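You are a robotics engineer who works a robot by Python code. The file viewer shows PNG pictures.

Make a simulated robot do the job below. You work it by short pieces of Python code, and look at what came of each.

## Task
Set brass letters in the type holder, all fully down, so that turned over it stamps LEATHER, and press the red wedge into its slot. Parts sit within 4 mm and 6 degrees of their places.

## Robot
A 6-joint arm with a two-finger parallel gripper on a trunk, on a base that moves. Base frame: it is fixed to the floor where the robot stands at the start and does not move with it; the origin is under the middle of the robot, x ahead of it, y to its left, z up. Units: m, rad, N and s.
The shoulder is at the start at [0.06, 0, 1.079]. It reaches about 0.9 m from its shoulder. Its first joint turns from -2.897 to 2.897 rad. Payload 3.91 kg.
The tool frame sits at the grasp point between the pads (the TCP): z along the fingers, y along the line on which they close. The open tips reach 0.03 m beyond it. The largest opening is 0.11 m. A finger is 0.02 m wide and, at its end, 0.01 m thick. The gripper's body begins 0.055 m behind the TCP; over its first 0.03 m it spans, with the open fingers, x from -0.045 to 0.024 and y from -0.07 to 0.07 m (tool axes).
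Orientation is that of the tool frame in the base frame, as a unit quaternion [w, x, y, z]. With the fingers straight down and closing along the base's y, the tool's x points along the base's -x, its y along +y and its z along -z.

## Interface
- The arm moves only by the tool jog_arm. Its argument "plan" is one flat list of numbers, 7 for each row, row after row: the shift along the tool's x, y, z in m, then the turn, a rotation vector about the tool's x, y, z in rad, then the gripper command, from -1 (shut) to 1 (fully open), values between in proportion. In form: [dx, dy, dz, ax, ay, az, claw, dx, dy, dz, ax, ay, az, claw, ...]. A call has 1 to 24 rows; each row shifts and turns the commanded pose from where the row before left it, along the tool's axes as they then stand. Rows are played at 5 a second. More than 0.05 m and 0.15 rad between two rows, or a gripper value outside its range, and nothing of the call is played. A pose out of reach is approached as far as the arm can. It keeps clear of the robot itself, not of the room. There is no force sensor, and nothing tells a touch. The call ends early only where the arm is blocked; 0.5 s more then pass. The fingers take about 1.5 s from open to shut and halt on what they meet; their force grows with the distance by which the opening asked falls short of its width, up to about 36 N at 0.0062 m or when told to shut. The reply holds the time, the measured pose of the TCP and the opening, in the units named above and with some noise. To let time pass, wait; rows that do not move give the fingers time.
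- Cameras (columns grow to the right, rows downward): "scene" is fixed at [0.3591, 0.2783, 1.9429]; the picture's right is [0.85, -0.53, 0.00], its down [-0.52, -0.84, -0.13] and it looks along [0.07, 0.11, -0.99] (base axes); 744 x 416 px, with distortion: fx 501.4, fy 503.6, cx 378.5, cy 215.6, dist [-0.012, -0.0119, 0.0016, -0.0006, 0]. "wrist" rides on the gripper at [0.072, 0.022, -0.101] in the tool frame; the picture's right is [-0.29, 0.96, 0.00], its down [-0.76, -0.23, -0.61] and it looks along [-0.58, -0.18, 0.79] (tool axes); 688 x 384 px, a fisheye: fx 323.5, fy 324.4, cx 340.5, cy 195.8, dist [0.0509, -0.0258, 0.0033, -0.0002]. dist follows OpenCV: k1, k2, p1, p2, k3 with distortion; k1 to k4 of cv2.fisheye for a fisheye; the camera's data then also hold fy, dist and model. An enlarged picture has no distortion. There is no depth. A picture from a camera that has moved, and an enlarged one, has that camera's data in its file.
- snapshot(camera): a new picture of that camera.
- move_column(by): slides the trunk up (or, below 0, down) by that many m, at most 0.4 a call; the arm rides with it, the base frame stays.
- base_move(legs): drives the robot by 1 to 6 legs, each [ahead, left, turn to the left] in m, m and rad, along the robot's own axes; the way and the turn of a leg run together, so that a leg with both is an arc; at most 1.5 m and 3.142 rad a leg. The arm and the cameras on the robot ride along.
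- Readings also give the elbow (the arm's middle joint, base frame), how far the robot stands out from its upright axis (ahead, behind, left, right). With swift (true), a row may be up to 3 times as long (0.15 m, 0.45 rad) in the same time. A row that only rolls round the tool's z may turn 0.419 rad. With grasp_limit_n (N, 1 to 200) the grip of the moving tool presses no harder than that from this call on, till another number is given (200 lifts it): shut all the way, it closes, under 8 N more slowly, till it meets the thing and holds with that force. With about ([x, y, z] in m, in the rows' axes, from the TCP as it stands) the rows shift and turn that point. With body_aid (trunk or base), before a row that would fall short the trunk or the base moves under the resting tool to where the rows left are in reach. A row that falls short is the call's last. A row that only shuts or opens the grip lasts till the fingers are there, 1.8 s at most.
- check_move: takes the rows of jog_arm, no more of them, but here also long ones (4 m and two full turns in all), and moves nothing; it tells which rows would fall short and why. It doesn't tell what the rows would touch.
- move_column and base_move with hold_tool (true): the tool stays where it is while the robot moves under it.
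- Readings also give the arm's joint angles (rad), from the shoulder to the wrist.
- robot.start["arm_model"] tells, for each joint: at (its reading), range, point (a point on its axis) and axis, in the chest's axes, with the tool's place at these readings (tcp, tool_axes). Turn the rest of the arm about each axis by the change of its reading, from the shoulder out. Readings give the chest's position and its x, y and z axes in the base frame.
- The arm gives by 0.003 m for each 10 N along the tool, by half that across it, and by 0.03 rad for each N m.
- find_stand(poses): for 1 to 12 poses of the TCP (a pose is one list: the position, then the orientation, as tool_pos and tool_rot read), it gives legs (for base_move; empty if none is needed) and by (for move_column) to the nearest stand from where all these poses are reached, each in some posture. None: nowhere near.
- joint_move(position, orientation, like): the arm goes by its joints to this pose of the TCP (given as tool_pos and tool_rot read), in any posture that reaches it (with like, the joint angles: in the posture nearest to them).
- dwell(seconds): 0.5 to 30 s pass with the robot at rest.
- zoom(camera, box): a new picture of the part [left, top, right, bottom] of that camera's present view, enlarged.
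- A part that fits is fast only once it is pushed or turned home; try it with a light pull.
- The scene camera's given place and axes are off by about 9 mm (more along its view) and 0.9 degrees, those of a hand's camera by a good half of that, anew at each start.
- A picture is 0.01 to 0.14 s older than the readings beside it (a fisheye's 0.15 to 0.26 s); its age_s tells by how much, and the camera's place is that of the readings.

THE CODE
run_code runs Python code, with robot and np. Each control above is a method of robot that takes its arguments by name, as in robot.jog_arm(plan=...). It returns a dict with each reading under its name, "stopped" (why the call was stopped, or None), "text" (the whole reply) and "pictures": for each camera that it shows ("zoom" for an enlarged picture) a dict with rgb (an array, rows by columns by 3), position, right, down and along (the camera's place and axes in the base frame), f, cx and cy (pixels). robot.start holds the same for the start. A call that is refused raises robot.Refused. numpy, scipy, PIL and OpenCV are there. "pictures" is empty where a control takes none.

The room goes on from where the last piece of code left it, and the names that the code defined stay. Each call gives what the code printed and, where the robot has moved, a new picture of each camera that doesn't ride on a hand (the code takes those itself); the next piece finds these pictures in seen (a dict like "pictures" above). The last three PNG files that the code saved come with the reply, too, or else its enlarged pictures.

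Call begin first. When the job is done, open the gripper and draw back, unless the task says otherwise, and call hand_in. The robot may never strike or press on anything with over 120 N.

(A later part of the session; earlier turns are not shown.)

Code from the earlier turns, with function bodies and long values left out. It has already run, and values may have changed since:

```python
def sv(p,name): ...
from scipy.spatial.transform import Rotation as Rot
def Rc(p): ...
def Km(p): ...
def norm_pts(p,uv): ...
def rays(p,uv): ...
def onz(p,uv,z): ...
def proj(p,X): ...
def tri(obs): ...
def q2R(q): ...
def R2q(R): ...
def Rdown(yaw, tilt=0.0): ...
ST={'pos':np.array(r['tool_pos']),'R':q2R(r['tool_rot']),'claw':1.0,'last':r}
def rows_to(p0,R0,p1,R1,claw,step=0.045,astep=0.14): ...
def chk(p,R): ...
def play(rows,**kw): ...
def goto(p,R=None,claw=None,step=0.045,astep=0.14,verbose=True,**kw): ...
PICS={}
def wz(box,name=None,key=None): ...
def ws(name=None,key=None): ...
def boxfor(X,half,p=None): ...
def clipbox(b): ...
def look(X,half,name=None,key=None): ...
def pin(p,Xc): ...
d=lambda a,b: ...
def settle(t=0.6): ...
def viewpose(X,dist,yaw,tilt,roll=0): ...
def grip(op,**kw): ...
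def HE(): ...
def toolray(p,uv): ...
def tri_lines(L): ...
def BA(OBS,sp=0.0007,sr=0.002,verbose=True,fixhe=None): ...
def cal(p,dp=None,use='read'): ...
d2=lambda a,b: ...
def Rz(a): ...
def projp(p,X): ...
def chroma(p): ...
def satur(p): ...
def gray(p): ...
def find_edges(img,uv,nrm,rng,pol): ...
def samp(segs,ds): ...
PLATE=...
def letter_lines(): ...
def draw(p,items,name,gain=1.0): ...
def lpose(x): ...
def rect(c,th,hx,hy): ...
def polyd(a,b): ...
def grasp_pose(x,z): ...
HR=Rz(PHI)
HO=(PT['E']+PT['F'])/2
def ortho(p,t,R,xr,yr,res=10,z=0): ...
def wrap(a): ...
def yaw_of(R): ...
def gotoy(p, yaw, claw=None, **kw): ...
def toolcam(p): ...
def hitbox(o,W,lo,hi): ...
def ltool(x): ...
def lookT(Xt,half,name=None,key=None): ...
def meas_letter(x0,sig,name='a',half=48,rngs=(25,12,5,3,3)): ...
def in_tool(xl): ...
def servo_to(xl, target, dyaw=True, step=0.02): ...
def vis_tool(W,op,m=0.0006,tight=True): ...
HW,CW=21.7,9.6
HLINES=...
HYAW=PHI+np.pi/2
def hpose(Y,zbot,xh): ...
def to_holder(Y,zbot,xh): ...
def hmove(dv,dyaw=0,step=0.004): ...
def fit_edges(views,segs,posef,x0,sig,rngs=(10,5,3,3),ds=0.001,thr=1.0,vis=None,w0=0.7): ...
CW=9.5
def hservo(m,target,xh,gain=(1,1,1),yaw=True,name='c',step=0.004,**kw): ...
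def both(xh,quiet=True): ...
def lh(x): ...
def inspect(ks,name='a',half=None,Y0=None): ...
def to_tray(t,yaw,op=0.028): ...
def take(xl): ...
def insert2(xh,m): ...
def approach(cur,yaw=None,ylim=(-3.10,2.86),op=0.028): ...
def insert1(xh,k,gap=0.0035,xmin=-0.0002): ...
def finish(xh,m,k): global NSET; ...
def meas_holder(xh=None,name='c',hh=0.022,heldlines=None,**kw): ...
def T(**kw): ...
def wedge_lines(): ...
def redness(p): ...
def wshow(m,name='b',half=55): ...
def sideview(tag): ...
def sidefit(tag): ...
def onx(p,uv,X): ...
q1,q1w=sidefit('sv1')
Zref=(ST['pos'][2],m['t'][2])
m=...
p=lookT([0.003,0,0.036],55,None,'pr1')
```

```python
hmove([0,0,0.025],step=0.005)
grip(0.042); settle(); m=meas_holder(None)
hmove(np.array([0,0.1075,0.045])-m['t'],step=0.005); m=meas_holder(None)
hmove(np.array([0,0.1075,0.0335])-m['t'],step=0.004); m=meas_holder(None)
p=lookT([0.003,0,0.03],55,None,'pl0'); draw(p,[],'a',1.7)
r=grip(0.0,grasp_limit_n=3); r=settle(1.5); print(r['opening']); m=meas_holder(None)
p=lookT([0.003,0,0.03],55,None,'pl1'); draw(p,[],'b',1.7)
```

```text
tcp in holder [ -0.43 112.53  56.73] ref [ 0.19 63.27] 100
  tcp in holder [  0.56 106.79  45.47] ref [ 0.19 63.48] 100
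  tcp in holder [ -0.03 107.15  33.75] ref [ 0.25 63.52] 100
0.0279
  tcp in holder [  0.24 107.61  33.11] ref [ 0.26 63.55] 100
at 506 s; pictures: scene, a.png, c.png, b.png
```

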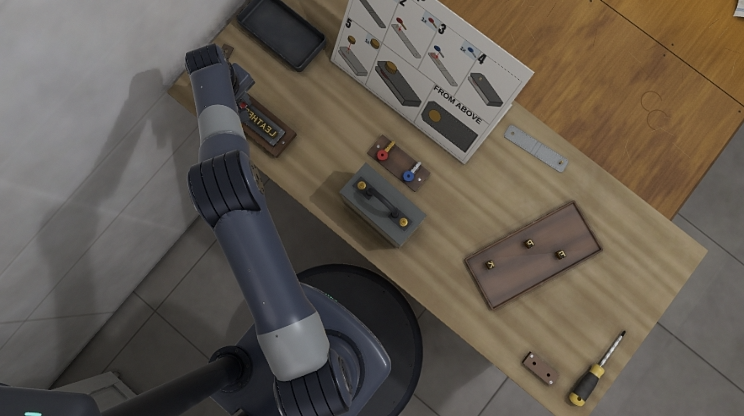

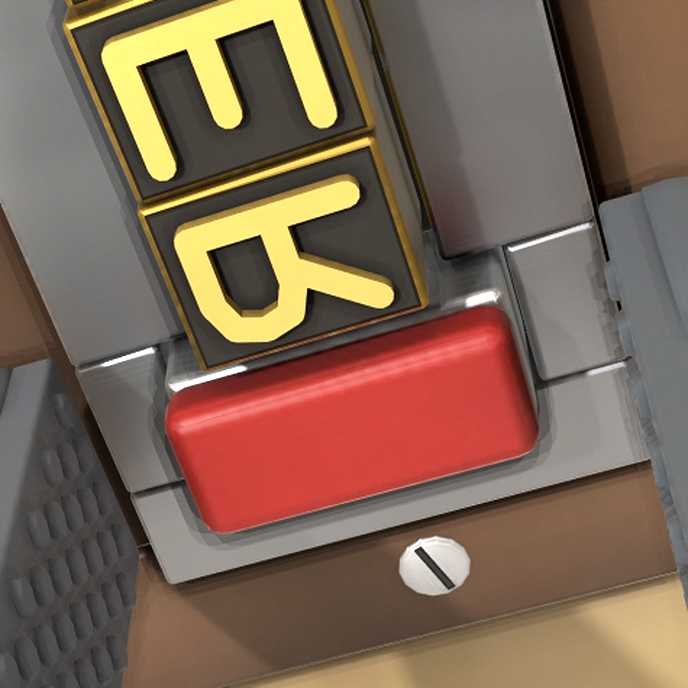

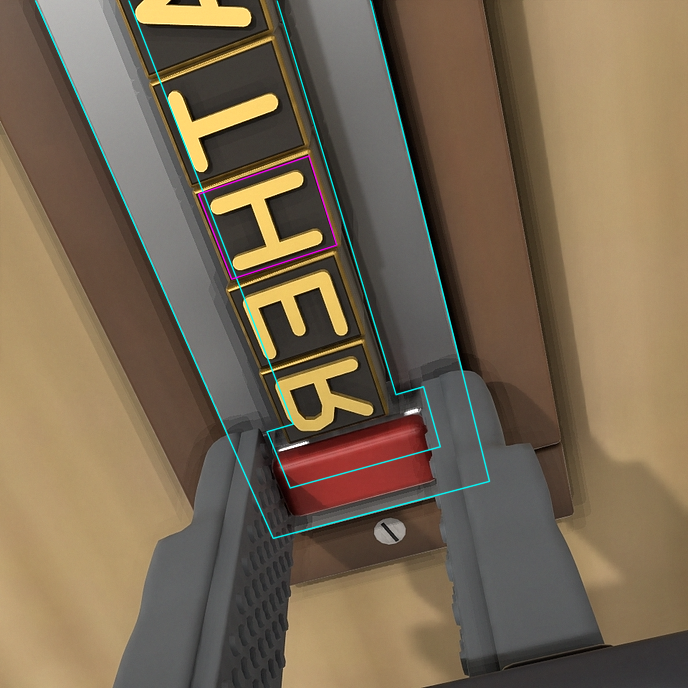

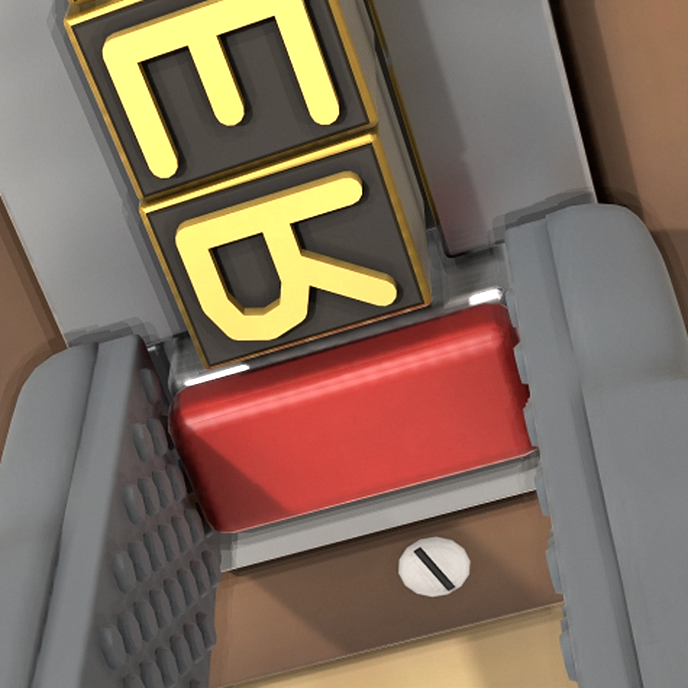

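```python
def redstat(p):
    a=np.asarray(p['rgb'],float); M=(a[...,0]>1.7*a[...,1])&(a[...,0]>70)&(a[...,1]<1.25*a[...,2]+5)
    col=M[:,350]; ys=np.where(col)[0]; return ys.min(),ys.max()
print(redstat(PICS['pl1']))
for i in range(2):
    hmove([0,0,0.0015],step=0.001); m=meas_holder(None); p=lookT([0.003,0,0.03],55,None,'pl2'); print(redstat(p),ST['last']['tool_pos'])
draw(p,[],'a',1.7)
```

```text
(np.int64(357), np.int64(500))
  tcp in holder [  0.24 107.61  33.14] ref [ 0.24 63.54] 100
(np.int64(359), np.int64(500)) [0.3023, 0.8045, 0.8438]
  tcp in holder [  0.33 107.45  34.07] ref [ 0.26 63.52] 100
(np.int64(354), np.int64(494)) [0.303, 0.805, 0.8457]
at 509 s; pictures: scene, c.png, a.png
```

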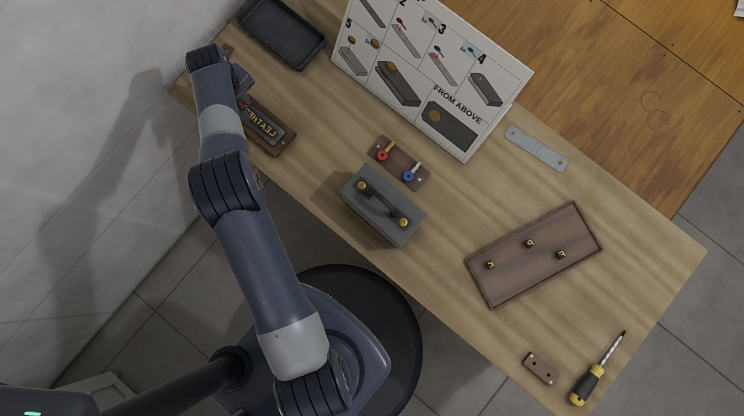

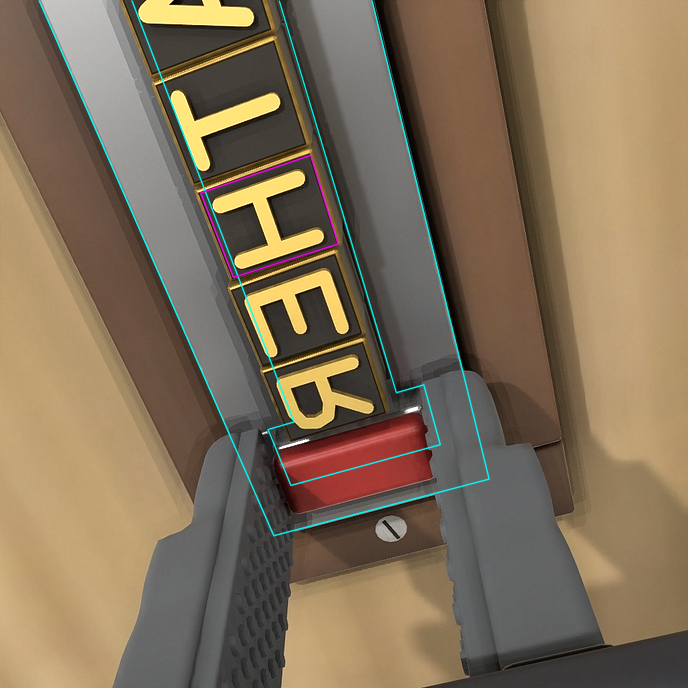

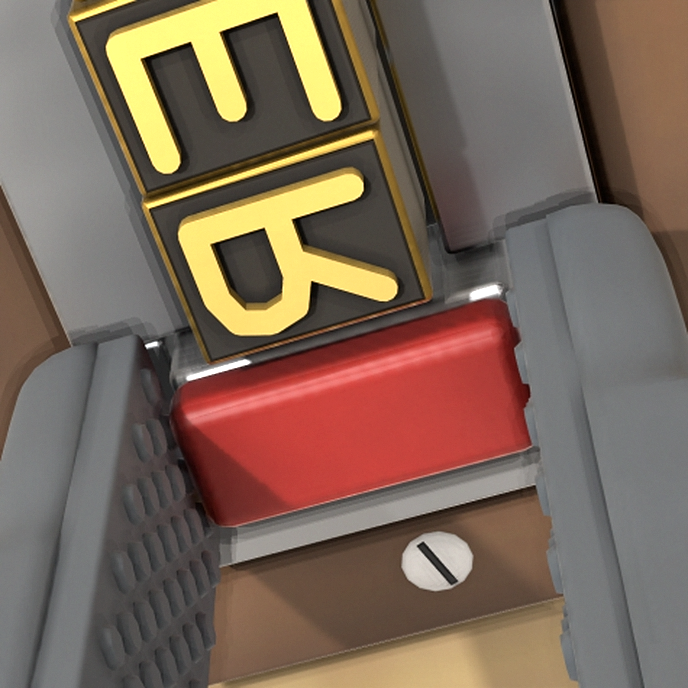

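```python
hmove([0,0,-0.001],step=0.001)
grip(0.042,grasp_limit_n=15); settle()
hmove([0,0,0.03],step=0.01)
grip(0.11); settle()
sideview('sv2')
q2,q2w=sidefit('sv2')
I0=(np.zeros(3),np.eye(3)); items=[(HLINES,I0,(0,255,255))]
for k,nm in enumerate('LEATHER'):
    f=lambda x:(np.array(x[:3]),Rz(x[3]))
    x,info=fit_edges([(q2w,satur(q2w))],PLATE,f,[0.0007 if k>4 else 0.0001,0.007+0.0139*k,0.0122,0],np.array([.00005,.001,.001,.03]),rngs=(5,3,3),ds=0.0005)
    print(nm,(x[:3]*1000).round(2),np.degrees(x[3]).round(1),info['inl'],info['n']); items.append((letter_lines()[:1],f(x),(0,255,0)))
draw(q2w,items,'c',1.5)
```

```text
[0.2742 0.7873 0.8943] [0.2657 0.853  0.8673] [0.3075 0.7299 0.8673]
[-1.5379 -0.9835 -0.2258 -2.3818  2.2152 -0.2553] {'n': 289, 'inl': 288, 'med': 0.3, 'per': {0: (0.2, 128), 1: (-0.0, 40), 2: (-0.7, 7), 3: (-0.2, 18), 4: (0.5, 96)}}
L [ 0.1   6.46 12.54] -0.3 53 67
E [ 0.1  20.43 12.35] 0.0 79 79
A [ 0.1  34.37 12.41] -0.1 79 92
T [ 0.1  48.32 12.5 ] -0.0 77 78
H [ 0.1  62.1  12.36] -0.2 80 88
E [ 0.7  76.15 12.41] 0.6 78 78
R [ 0.7  90.14 12.46] 0.6 81 82
at 521 s; pictures: scene, a.png, b.png, c.png
```

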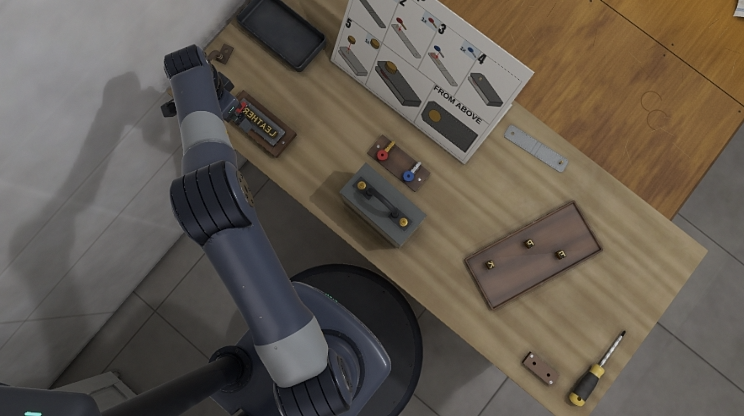

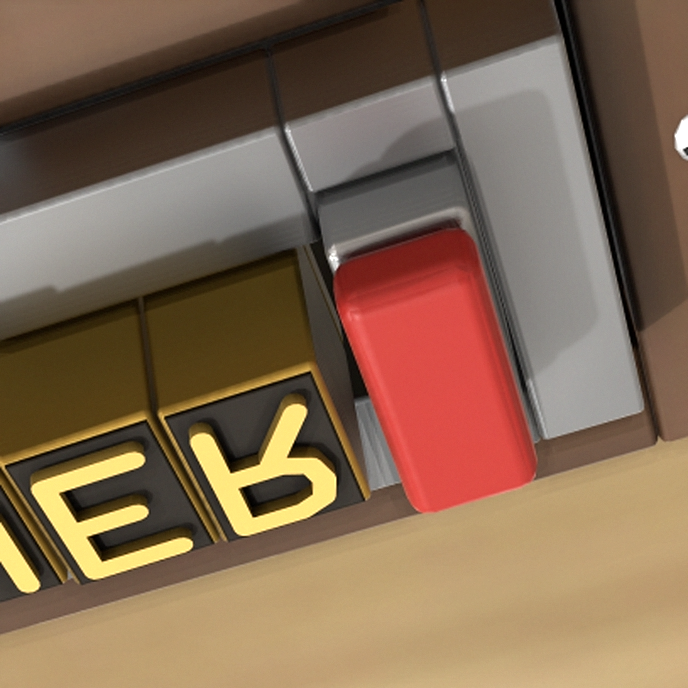

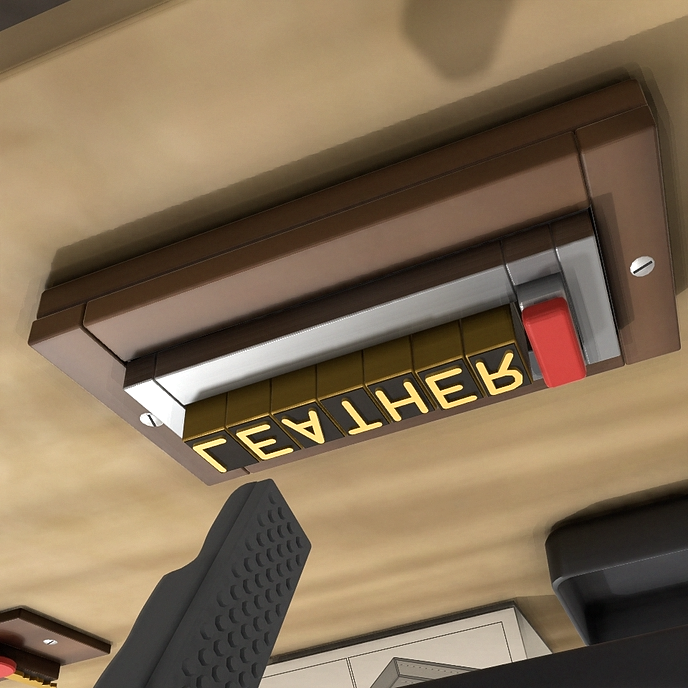

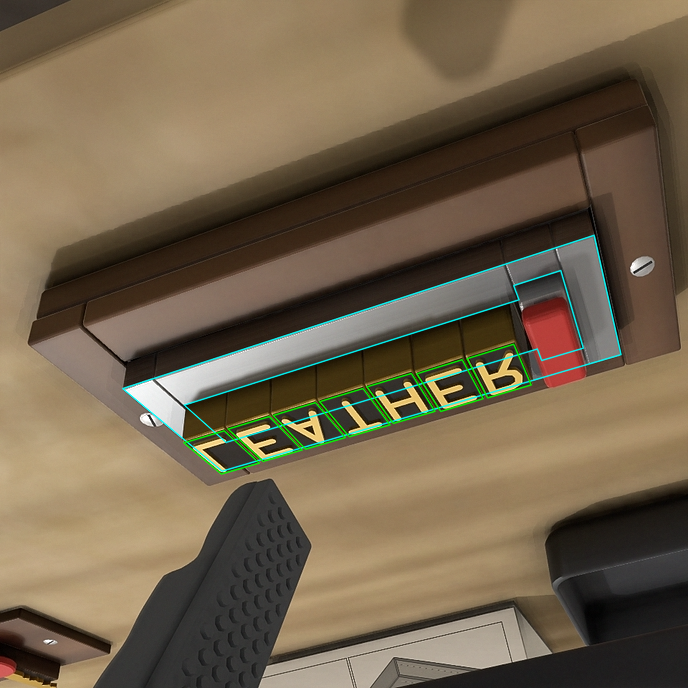

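```python
q=cal(PICS['L1']); q['position']=HR.T@(q['position']-HO); q['right'],q['down'],q['along']=(HR.T@Rc(q)).T
top=onz(q,[(440,449),(680,379)],0.0); Xw_=top[:,0].mean()
print('wall X',Xw_*1000,'floor z',onx(q,[(440,392),(680,324)],Xw_)[:,2]*1000)
gotoy([ST['pos'][0],ST['pos'][1],1.03],ST['yaw'],claw=1.0,verbose=False)
gotoy([0.45,0.47,1.08],0.4,verbose=False)
gotoy([0.50,0.08,1.13],0.33); settle()
for n,b in [('a',[195,40,330,175]),('b',[320,110,620,320])]:
    sv(robot.zoom(camera='scene',box=b)['pictures']['zoom'],n+'.png')
```

```text
wall X 8.785007801863143 floor z [-11.3736 -11.0758]
at [0.4973, 0.0768, 1.1285] err [-2.7 -3.2 -1.5] [-4.  1. -3.] open 0.1096 q7 -0.663
at 528 s; pictures: scene, a.png, b.png
```

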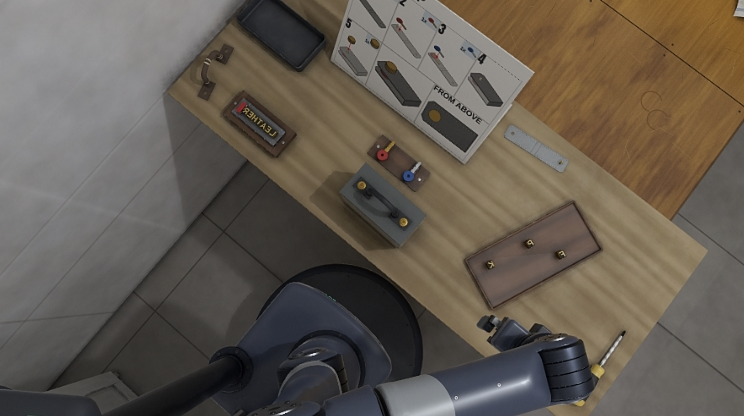

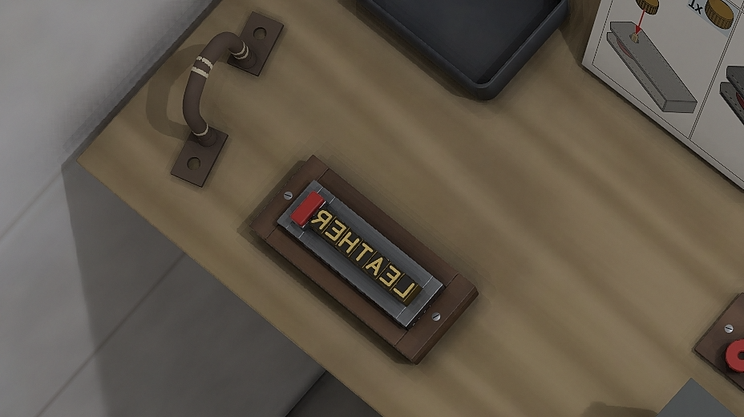

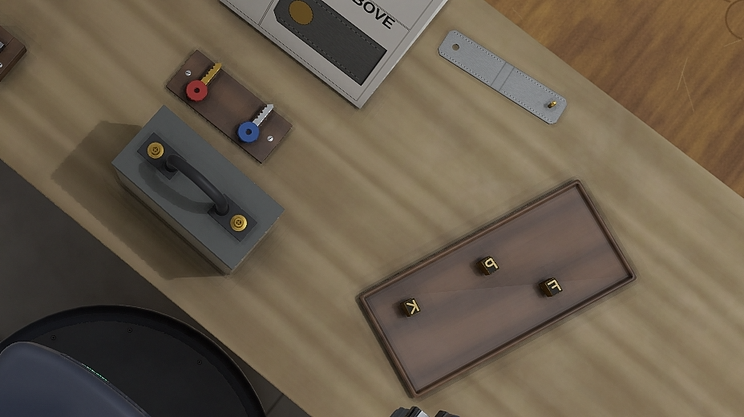

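Request:
hand_in()

```text
Handed in.
```

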